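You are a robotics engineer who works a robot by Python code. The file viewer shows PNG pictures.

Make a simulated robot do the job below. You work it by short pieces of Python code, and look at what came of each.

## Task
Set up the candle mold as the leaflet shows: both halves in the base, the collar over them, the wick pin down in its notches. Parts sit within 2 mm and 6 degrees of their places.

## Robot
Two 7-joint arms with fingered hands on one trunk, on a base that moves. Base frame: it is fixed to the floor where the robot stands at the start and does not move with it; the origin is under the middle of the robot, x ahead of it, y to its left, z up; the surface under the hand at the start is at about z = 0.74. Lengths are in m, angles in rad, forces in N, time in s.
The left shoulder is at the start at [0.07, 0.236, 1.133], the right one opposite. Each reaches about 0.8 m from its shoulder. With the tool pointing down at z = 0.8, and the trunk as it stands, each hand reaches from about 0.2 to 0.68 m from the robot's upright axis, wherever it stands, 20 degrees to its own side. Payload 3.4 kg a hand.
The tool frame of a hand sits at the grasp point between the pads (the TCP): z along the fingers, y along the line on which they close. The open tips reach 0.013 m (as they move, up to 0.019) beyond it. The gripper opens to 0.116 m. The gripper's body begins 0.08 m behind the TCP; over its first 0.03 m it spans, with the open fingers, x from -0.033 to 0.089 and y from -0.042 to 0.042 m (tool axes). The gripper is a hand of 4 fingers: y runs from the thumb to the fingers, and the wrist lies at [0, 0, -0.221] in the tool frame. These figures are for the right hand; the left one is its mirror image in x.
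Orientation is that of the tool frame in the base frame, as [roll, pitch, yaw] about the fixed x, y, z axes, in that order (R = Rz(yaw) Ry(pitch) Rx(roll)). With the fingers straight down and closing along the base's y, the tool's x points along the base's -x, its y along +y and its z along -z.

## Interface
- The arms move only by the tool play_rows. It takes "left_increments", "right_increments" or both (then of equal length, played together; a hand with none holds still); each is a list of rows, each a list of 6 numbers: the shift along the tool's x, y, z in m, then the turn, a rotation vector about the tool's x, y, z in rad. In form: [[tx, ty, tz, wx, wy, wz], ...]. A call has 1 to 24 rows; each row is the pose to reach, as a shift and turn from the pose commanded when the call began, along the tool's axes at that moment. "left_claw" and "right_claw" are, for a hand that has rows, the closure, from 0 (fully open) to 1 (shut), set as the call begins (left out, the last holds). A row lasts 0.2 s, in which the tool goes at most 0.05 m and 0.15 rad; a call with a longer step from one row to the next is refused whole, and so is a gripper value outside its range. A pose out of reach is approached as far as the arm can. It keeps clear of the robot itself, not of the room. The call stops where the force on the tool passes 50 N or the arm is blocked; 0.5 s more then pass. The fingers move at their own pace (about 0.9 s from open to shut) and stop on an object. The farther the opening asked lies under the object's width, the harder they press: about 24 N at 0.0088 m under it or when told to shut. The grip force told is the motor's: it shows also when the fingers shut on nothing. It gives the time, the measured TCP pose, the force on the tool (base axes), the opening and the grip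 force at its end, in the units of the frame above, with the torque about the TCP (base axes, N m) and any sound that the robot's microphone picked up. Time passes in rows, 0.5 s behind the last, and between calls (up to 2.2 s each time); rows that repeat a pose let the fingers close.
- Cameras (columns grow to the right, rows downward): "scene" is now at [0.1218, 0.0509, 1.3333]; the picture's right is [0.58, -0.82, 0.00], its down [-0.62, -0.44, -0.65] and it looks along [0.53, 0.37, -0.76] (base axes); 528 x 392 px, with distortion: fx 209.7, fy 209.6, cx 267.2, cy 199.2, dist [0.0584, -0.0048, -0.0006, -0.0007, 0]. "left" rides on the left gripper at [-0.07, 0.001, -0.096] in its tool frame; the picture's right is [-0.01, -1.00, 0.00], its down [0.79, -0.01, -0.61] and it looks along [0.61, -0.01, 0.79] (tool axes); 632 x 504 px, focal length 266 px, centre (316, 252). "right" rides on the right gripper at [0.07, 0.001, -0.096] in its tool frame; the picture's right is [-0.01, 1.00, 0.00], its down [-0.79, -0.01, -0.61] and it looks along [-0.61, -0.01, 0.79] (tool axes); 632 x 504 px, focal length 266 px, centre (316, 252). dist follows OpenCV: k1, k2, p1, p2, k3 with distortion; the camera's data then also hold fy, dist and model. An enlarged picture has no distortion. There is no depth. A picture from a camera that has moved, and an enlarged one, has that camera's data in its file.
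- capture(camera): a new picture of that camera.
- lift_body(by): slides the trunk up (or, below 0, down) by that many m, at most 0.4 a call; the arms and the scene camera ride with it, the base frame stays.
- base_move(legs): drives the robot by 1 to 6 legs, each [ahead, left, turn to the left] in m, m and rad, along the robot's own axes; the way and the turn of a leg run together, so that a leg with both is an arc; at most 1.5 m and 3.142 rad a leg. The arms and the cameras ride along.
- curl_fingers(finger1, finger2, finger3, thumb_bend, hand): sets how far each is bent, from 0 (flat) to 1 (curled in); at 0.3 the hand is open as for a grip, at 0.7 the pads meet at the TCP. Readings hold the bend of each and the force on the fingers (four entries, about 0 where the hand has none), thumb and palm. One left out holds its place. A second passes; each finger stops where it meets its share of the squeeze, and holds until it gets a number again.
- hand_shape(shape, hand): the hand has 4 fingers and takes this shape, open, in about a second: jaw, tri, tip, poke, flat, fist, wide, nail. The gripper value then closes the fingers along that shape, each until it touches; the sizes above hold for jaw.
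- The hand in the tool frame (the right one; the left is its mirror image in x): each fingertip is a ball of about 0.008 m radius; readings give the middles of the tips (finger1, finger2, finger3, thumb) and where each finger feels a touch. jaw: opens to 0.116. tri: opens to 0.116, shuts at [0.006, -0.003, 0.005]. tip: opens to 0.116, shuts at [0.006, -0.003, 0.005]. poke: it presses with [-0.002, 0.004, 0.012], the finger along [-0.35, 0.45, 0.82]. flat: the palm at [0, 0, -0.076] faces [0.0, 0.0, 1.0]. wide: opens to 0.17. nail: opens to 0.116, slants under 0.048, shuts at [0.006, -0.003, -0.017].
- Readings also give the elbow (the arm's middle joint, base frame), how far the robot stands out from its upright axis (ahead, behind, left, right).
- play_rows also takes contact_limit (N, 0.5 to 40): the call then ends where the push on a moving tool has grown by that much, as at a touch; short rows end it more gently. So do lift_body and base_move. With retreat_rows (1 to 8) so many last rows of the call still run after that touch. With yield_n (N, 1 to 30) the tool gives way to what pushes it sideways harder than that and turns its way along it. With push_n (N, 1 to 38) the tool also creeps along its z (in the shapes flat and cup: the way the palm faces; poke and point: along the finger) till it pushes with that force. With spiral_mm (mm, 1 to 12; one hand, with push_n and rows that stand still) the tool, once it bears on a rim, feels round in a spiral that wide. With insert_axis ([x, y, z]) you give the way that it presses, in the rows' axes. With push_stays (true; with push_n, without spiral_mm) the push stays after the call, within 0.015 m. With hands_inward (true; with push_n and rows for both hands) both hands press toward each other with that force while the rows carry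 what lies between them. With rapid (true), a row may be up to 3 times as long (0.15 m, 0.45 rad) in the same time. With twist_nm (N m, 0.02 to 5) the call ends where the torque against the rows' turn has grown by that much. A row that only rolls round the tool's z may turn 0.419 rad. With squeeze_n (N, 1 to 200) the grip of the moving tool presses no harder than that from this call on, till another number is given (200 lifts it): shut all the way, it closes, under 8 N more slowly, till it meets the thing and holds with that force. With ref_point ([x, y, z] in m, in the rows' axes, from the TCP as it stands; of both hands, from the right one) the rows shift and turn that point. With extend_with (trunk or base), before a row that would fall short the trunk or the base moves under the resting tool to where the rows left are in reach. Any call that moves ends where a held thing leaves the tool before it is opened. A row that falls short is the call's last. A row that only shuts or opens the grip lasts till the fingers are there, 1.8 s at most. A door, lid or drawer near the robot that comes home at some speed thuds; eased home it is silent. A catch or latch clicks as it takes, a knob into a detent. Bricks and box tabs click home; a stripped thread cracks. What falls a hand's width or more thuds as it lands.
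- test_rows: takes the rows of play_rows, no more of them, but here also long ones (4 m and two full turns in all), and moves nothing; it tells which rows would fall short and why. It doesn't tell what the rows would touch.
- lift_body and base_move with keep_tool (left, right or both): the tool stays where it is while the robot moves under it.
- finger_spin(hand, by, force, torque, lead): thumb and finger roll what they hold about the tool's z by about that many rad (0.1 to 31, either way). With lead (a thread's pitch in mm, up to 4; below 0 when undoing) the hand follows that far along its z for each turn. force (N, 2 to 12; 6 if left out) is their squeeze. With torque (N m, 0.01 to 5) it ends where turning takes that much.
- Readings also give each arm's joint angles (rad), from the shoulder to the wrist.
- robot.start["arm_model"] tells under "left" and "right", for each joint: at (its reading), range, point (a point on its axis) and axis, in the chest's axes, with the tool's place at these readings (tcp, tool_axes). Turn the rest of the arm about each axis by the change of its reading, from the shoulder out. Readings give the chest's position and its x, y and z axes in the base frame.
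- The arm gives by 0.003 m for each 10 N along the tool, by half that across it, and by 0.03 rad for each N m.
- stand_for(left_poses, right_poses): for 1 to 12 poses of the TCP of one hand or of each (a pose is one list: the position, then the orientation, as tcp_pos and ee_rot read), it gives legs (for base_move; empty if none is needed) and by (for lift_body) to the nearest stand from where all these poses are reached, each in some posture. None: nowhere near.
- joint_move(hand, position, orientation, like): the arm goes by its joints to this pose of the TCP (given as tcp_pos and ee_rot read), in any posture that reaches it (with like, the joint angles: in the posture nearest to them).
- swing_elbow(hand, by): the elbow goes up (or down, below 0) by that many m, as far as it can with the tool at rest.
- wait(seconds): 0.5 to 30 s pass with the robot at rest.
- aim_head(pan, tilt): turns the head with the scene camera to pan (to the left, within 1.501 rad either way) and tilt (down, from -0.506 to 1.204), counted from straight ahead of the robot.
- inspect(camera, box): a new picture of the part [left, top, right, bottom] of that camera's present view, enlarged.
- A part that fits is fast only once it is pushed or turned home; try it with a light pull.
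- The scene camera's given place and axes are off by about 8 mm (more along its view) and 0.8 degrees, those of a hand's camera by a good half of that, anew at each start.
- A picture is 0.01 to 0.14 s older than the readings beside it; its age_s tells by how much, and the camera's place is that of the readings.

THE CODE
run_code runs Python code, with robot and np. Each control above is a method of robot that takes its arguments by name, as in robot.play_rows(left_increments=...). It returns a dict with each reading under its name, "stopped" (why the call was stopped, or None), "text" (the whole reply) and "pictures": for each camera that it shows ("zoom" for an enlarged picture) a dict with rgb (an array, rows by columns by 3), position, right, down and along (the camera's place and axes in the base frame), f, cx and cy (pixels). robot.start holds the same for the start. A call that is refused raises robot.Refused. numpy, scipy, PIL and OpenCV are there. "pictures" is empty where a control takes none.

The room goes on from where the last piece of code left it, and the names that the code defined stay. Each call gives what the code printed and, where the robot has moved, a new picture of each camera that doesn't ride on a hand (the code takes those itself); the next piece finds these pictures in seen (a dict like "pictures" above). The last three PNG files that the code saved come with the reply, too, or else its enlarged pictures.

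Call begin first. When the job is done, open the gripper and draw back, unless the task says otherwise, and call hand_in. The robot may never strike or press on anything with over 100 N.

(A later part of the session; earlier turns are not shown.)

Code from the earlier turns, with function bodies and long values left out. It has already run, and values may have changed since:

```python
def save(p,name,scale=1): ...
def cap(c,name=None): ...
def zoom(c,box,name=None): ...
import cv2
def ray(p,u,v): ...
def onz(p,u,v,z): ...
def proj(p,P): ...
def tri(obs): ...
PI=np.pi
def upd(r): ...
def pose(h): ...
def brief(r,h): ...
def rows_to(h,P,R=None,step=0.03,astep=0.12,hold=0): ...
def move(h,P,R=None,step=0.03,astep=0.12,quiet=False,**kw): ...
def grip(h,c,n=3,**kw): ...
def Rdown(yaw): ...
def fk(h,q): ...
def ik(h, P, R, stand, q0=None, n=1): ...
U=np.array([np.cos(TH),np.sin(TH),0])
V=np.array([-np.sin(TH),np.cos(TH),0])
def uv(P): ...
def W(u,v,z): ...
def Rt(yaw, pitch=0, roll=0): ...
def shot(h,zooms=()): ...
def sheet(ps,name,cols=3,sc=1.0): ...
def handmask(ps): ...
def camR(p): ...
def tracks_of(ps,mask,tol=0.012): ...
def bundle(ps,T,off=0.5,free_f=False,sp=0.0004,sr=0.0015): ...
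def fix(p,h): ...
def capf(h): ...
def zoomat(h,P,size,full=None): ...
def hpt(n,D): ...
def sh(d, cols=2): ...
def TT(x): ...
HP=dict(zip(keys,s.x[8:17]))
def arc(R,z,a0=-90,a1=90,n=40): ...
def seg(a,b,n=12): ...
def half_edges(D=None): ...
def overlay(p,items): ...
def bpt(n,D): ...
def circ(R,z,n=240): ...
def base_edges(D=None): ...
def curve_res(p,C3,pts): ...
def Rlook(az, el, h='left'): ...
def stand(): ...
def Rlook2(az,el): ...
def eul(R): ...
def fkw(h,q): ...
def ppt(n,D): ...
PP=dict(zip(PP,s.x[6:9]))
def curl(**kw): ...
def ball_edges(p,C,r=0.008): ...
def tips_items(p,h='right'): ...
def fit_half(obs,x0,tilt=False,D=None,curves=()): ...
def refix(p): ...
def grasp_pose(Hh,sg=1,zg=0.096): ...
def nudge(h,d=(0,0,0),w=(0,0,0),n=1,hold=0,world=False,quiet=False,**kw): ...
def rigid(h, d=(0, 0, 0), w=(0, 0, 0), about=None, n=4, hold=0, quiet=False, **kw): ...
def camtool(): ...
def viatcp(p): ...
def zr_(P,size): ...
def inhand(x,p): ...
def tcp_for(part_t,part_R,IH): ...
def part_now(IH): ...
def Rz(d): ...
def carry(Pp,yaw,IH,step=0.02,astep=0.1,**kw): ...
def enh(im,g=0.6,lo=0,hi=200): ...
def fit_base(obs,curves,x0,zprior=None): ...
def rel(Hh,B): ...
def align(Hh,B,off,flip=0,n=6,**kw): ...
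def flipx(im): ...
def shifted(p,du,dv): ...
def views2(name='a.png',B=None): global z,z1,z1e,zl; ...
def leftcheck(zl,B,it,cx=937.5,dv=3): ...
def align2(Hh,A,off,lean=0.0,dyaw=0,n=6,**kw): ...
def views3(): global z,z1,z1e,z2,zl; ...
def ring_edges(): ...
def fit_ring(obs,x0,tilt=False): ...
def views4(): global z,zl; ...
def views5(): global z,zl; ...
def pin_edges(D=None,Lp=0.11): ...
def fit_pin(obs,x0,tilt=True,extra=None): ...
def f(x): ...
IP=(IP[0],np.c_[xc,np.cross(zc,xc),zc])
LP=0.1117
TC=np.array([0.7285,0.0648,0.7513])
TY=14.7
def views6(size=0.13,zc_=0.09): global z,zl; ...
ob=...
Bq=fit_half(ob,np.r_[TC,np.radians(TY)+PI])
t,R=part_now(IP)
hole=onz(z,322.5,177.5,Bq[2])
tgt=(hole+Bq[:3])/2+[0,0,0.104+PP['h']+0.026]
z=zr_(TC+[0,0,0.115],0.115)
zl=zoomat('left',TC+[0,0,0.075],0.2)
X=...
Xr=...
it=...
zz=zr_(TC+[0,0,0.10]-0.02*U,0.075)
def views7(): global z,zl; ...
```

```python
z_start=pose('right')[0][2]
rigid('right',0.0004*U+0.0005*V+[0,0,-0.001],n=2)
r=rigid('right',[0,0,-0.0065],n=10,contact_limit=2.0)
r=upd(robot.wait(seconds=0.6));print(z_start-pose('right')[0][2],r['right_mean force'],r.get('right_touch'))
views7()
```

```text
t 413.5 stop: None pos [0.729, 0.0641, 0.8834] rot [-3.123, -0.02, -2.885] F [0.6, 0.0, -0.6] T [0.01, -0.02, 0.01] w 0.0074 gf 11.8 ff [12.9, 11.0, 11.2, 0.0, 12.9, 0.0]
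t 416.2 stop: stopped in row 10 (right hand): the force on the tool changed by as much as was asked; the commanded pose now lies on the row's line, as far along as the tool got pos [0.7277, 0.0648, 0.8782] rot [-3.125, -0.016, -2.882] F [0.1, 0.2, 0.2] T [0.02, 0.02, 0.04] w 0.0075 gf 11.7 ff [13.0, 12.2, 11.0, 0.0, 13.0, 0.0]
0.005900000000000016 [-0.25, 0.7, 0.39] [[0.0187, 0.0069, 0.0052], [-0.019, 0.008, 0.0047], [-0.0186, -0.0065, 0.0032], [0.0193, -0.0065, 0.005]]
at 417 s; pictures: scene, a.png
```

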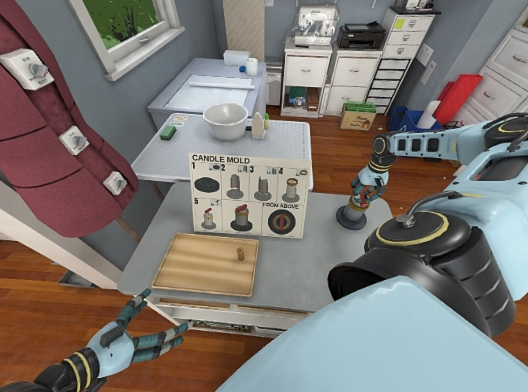

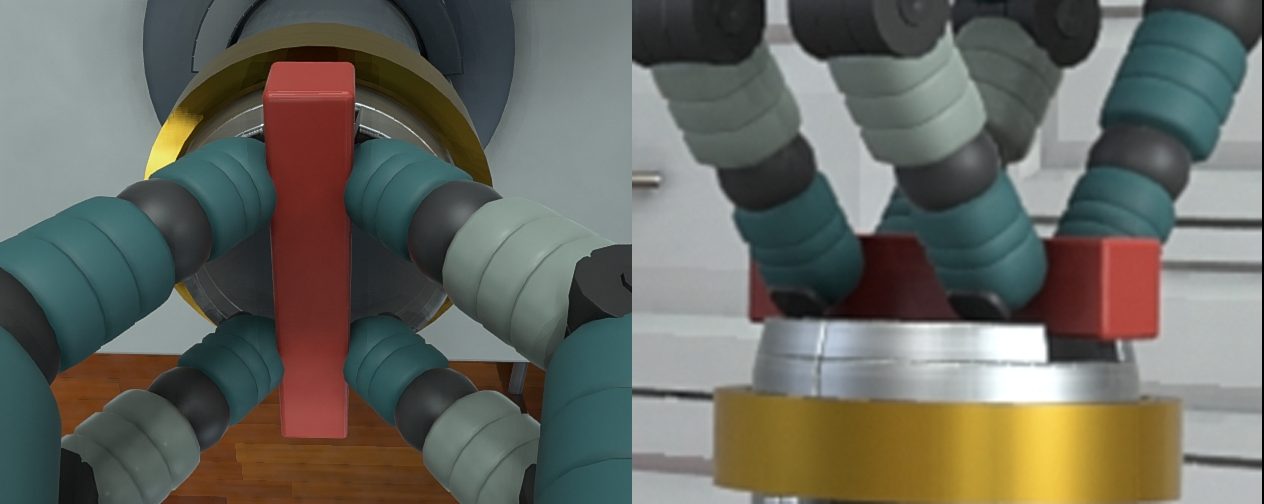

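```python
rigid('right',[0,0,0.0006],n=1)
r=grip('right',1-0.017/0.116,n=4);brief(r,'right');print([l for l in r['text'].split('\n') if 'sound' in l or 'hear' in l])
zA=zr_(TC+[0,0,0.11],0.10);zlA=zoomat('left',TC+[0,0,0.075],0.2)
r=grip('right',1-0.024/0.116,n=2)
r=rigid('right',[0,0,0.05],n=12,contact_limit=3)
upd(robot.wait(seconds=0.5))
z=zr_(TC+[0,0,0.11],0.10);zl=zoomat('left',TC+[0,0,0.075],0.2)
big=lambda zl:cv2.resize(flipx(zl['rgb'])[90:258,203:413],None,fx=3,fy=3,interpolation=cv2.INTER_CUBIC)
sheet([zA,big(zlA),z,big(zl)],'a.png',2)
```

```text
t 417.5 stop: None pos [0.7294, 0.0652, 0.8783] rot [-3.125, -0.016, -2.882] F [0.4, -0.1, 0.6] T [0.03, 0.01, 0.02] w 0.0087 gf 12.5 ff [13.6, 11.4, 11.2, 0.1, 13.6, 0.1]
t 419.1 stop: None pos [0.7295, 0.0654, 0.8785] rot [-3.125, -0.016, -2.882] F [0.1, 0.0, 0.0] T [-0.03, 0.02, -0.05] w 0.016 gf 0.0 ff [0.0, 0.0, 0.1, 0.1, 0.0, 0.0]
[]
t 422.7 stop: None pos [0.7292, 0.0647, 0.9286] rot [-3.123, -0.016, -2.885] F [-1.0, -0.6, -0.4] T [0.01, 0.04, 0.02] w 0.0229 gf 0.1 ff [0.0, 0.0, 0.0, 0.0, 0.0, 0.0]
at 423 s; pictures: scene, a.png
```

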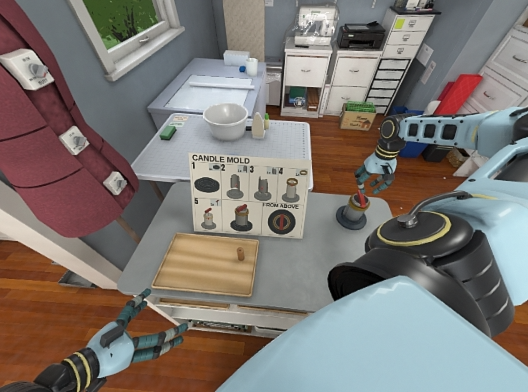

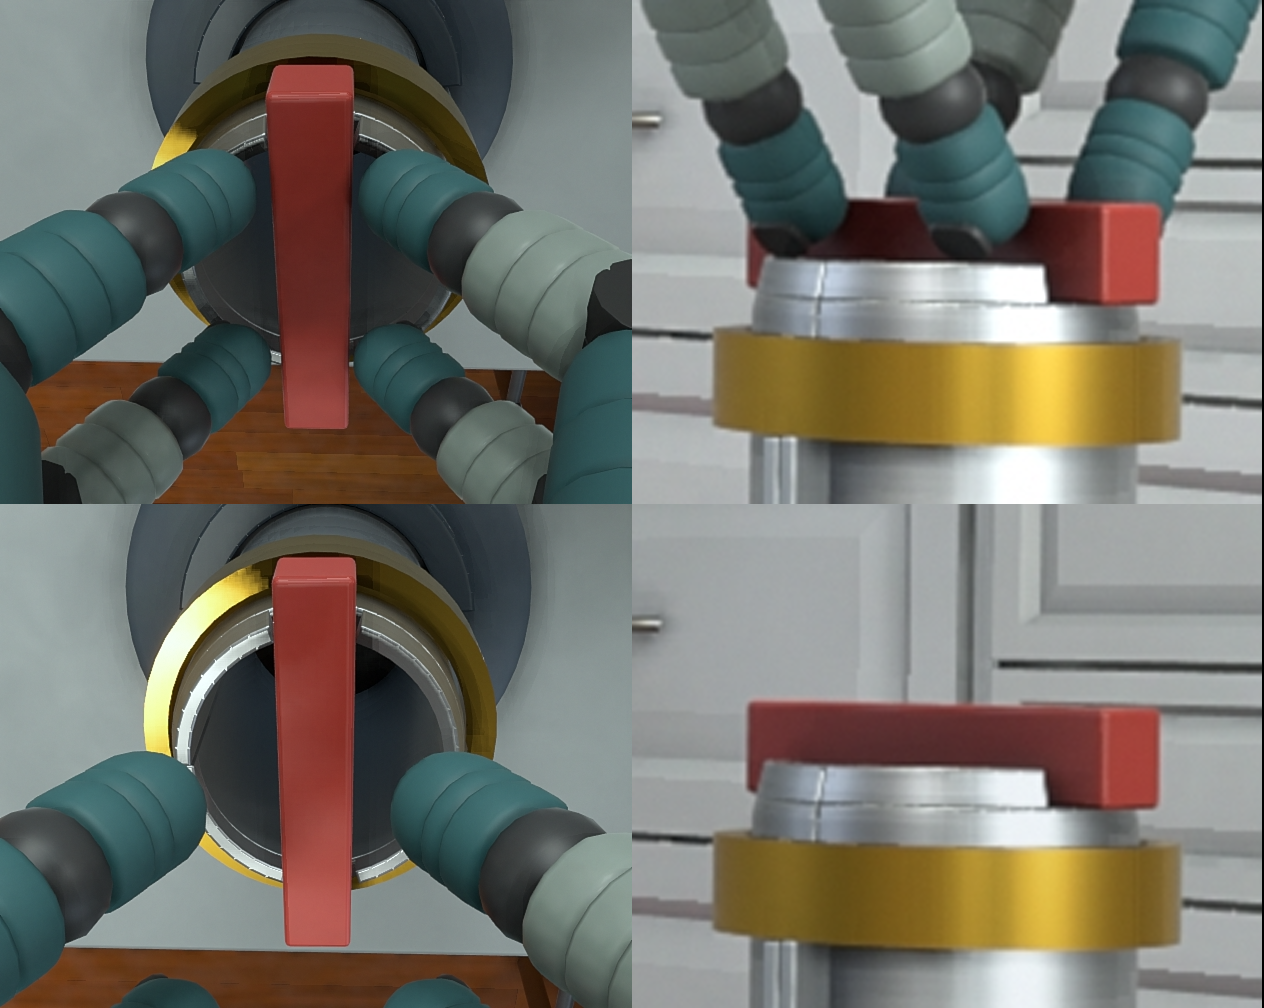

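```python
r=grip('right',0.0,n=4)
rigid('right',[0,0,0.03],n=3)
Rv=Rt(TY-90);c_,r_=camtool()
r=move('right',TC+[0,0,0.30]+0.025*V-Rv@c_,Rv)
upd(robot.wait(seconds=0.5))
f1=zr_(TC+[0,0,0.07],0.13);f1b=zr_(TC+[0,0,0.0],0.05)
Rv=Rt(TY-90,-25)
r=move('right',TC+[0,0,0.265]+0.14*V-Rv@c_,Rv)
upd(robot.wait(seconds=0.5))
f2=zr_(TC+[0,0,0.06],0.15)
sheet([f1,enh(f1b,0.5,0,120),f2,flipx(zoomat('left',TC+[0,0,0.06],0.2)['rgb'])],'a.png',2)
```

```text
t 425.9 stop: None pos [0.728, 0.0645, 0.9587] rot [-3.123, -0.016, -2.883] F [0.6, 0.5, 0.6] T [-0.01, 0.01, 0.05] w 0.1159 gf 0.1 ff [0.0, 0.1, 0.1, 0.0, 0.0, 0.1]
t 429.3 stop: None pos [0.7378, 0.0175, 0.9526] rot [3.142, -0.006, 1.819] F [-0.2, -0.5, -0.1] T [-0.01, -0.01, 0.01] w 0.1159 gf 0.0 ff [0.0, 0.0, 0.0, 0.0, 0.0, 0.0]
t 431.2 stop: None pos [0.7199, 0.0932, 0.9566] rot [-3.138, 0.439, 1.828] F [-0.7, -0.2, 0.8] T [-0.01, -0.01, 0.01] w 0.1159 gf 0.0 ff [0.1, 0.0, 0.1, 0.0, 0.1, 0.1]
at 432 s; pictures: scene, a.png
```

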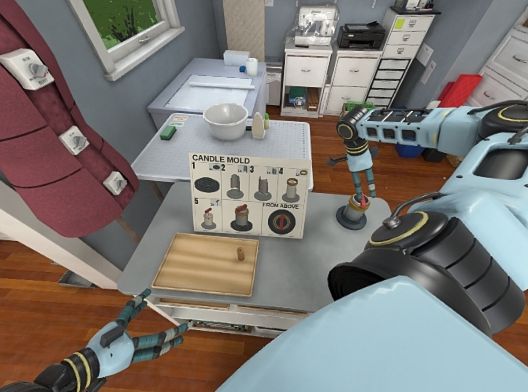

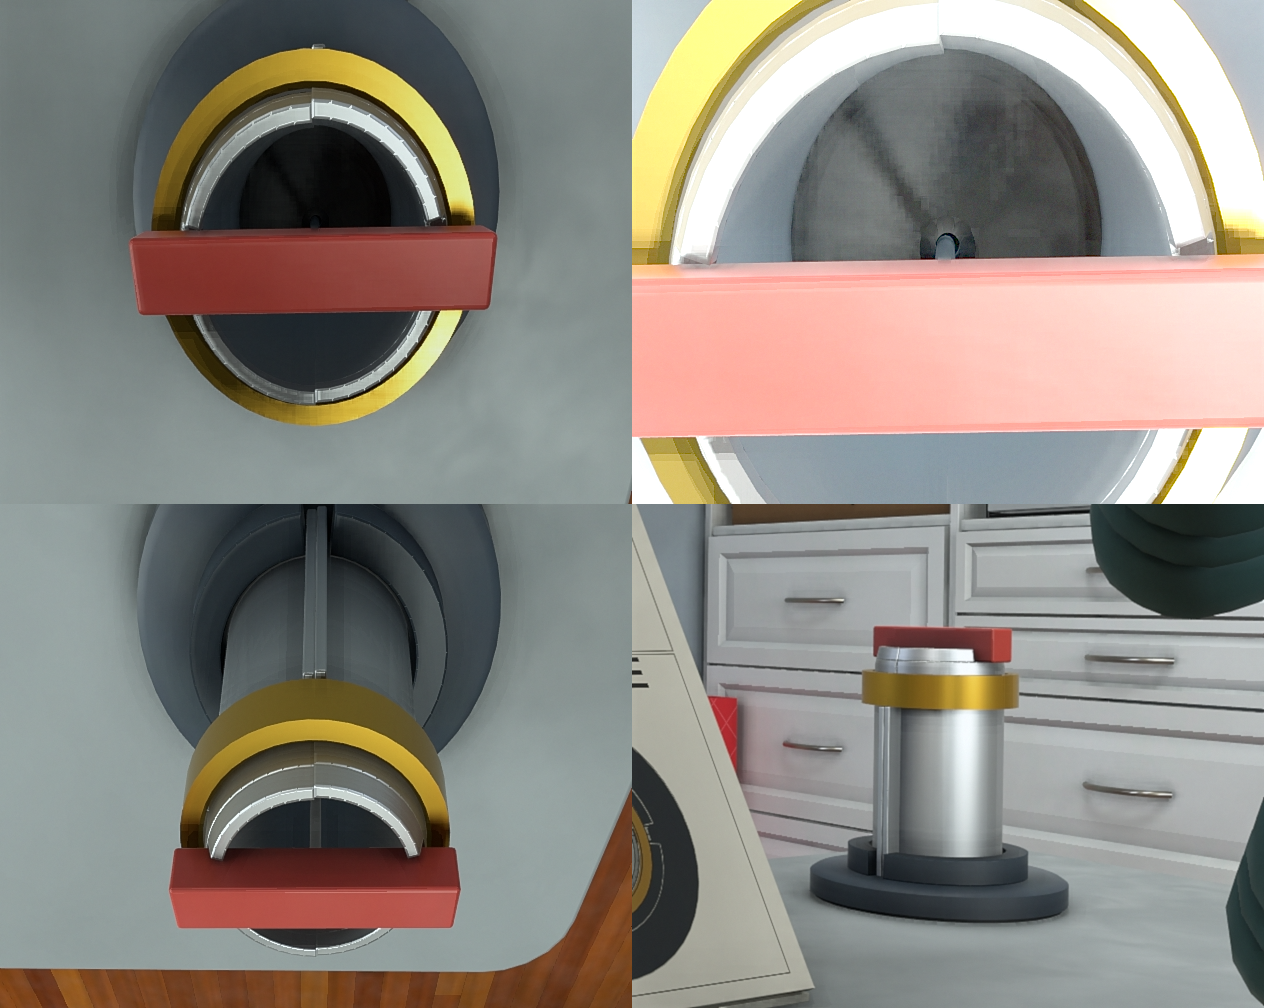

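```python
Bf=fit_base([(f1b,'h',315,249)],[(f1,*a) for a in [('Rp',133,195),('Rp',499,190),('Rp',207,12),('Rp',430,14)]],np.r_[TC,np.radians(TY)],TC[2]);Bf[3]=np.radians(14.7)
A=fit_half([(f1,*a) for a in [('eo+',314,100),('ei+',314,118),('no+',441,219),('ni+',426,220),('eo-',316,402),('ei-',316,391)]],Bf)
Bq=fit_half([(f1,*a) for a in [('eo-',313,104),('ei-',313,121),('eo+',316,405),('ei+',316,394),('no-',186,228),('ni-',200,228)]],Bf+[0,0,0,PI])
Xp=fit_pin([(f1,*a) for a in [('-+t',130,238),('++t',497,232),('--t',139,315),('+-t',490,308)]],np.r_[TC+[0,0,.119],np.radians(TY),0,0],False)
Xr=fit_ring([(f1,*a) for a in [('Ro',152,228),('Ro',474,224),('Ro',314,48),('Ro',316,425)]],TC+[0,0,0.081])
for nm,x in(('half A',A),('half B',Bq),('collar',Xr),('bar top',Xp)):
    print(nm,(Rz(TY).T@(x[:3]-Bf[:3])*1000).round(1),np.round((np.degrees(x[3])-TY+90)%180-90,1) if len(x)>3 else '')
sheet([overlay(f1,[(base_edges()[:2],TT(Bf),(255,255,0)),(pin_edges(Lp=0.11),TT(Xp),(0,255,255)),(ring_edges()[:2],(Xr,np.eye(3)),(255,0,255)),(half_edges()[:4],TT(A),(0,255,0)),(half_edges()[:4],TT(Bq),(0,255,0))])],'a.png',1)
r=move('right',W(0.66,-0.14,1.05),Rt(-60))
r=move('right',W(0.52,-0.28,1.06),Rt(-40))
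r=move('left',pose('left')[0]+[-0.05,0.03,0.03])
upd(robot.wait(seconds=3))
sheet([zoom('scene',[140,140,390,300]),flipx(zoomat('left',TC+[0,0,0.06],0.2)['rgb'])],'b.png',2)
```

```text
base [0.728  0.0659 0.7528] [14.2206] res 1.46 3.02
fit [0.728  0.0663 0.7511] [14.8711] res med/max 0.44 3.56
fit [0.7281 0.0658 0.7523] [195.2904] res med/max 0.59 1.4
pin [0.7277 0.0664 0.8723] [15.1414] res 0.93 2.24
ring [0.7275 0.0661 0.8336] [] res 0.51 0.53
half A [ 0.1  0.4 -1.7] 0.2
half B [ 0.1 -0.1 -0.4] 0.6
collar [-0.4  0.3 80.8] 
bar top [ -0.1   0.5 119.5] 0.4
t 433.3 stop: None pos [0.6725, 0.0248, 1.0505] rot [3.14, 0.002, 2.094] F [-0.1, 0.7, -0.4] T [0.01, -0.02, -0.01] w 0.1159 gf 0.1 ff [0.0, 0.0, 0.0, 0.1, 0.1, 0.0]
t 435.3 stop: None pos [0.5948, -0.1122, 1.0591] rot [3.14, 0.0, 2.379] F [0.2, 0.1, 0.2] T [-0.02, 0.0, 0.03] w 0.1158 gf 0.1 ff [0.1, 0.0, 0.1, 0.1, 0.0, 0.0]
t 436.6 stop: None pos [0.111, 0.5279, 0.9109] rot [-3.141, -0.908, -0.262] F [0.0, -0.6, -0.6] T [-0.01, 0.01, 0.01] w 0.1158 gf 0.0 ff [0.0, 0.1, 0.1, 0.0, 0.0, 0.0]
at 440 s; pictures: scene, a.png, b.png
```

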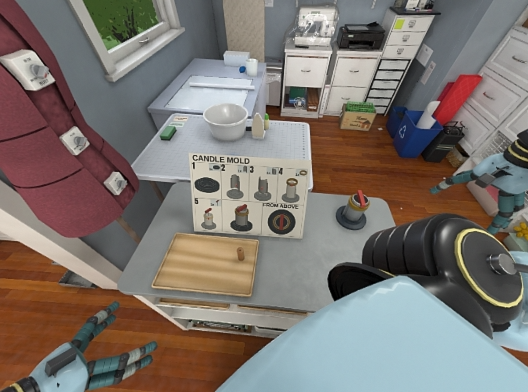

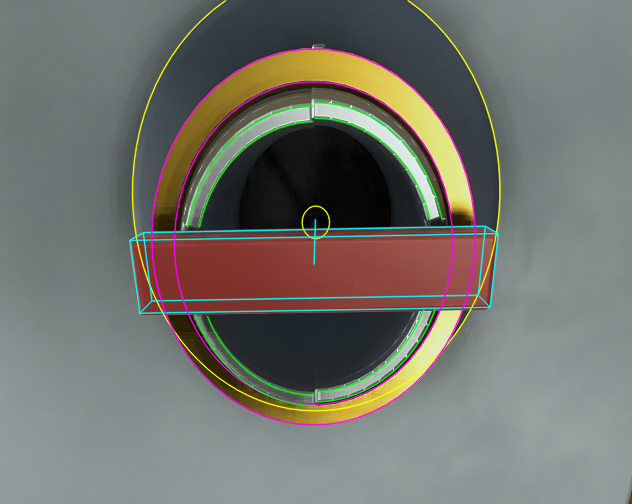

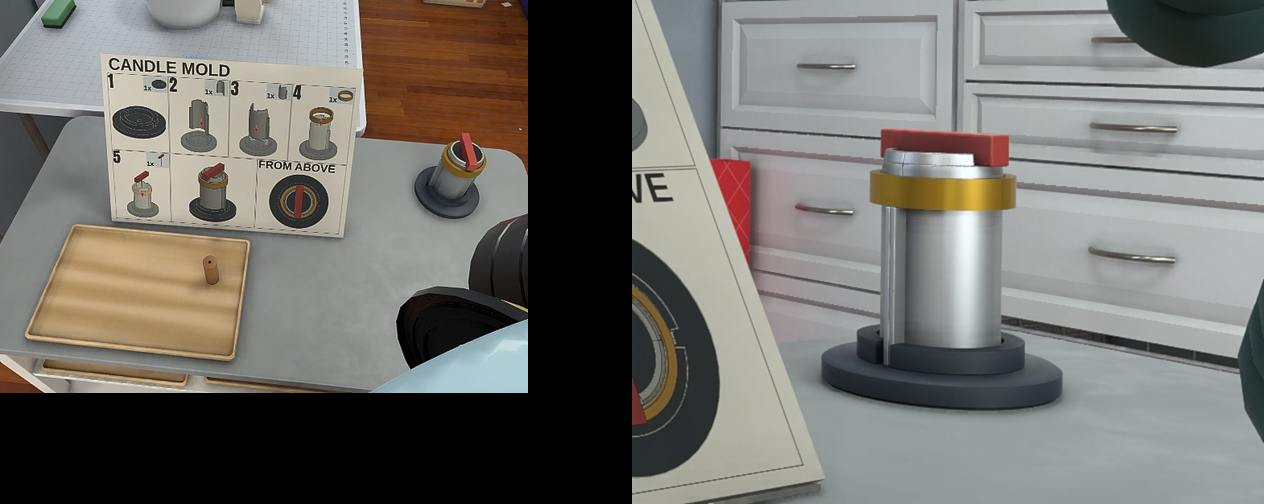

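Request:
hand_in()

```text
Handed in.
```

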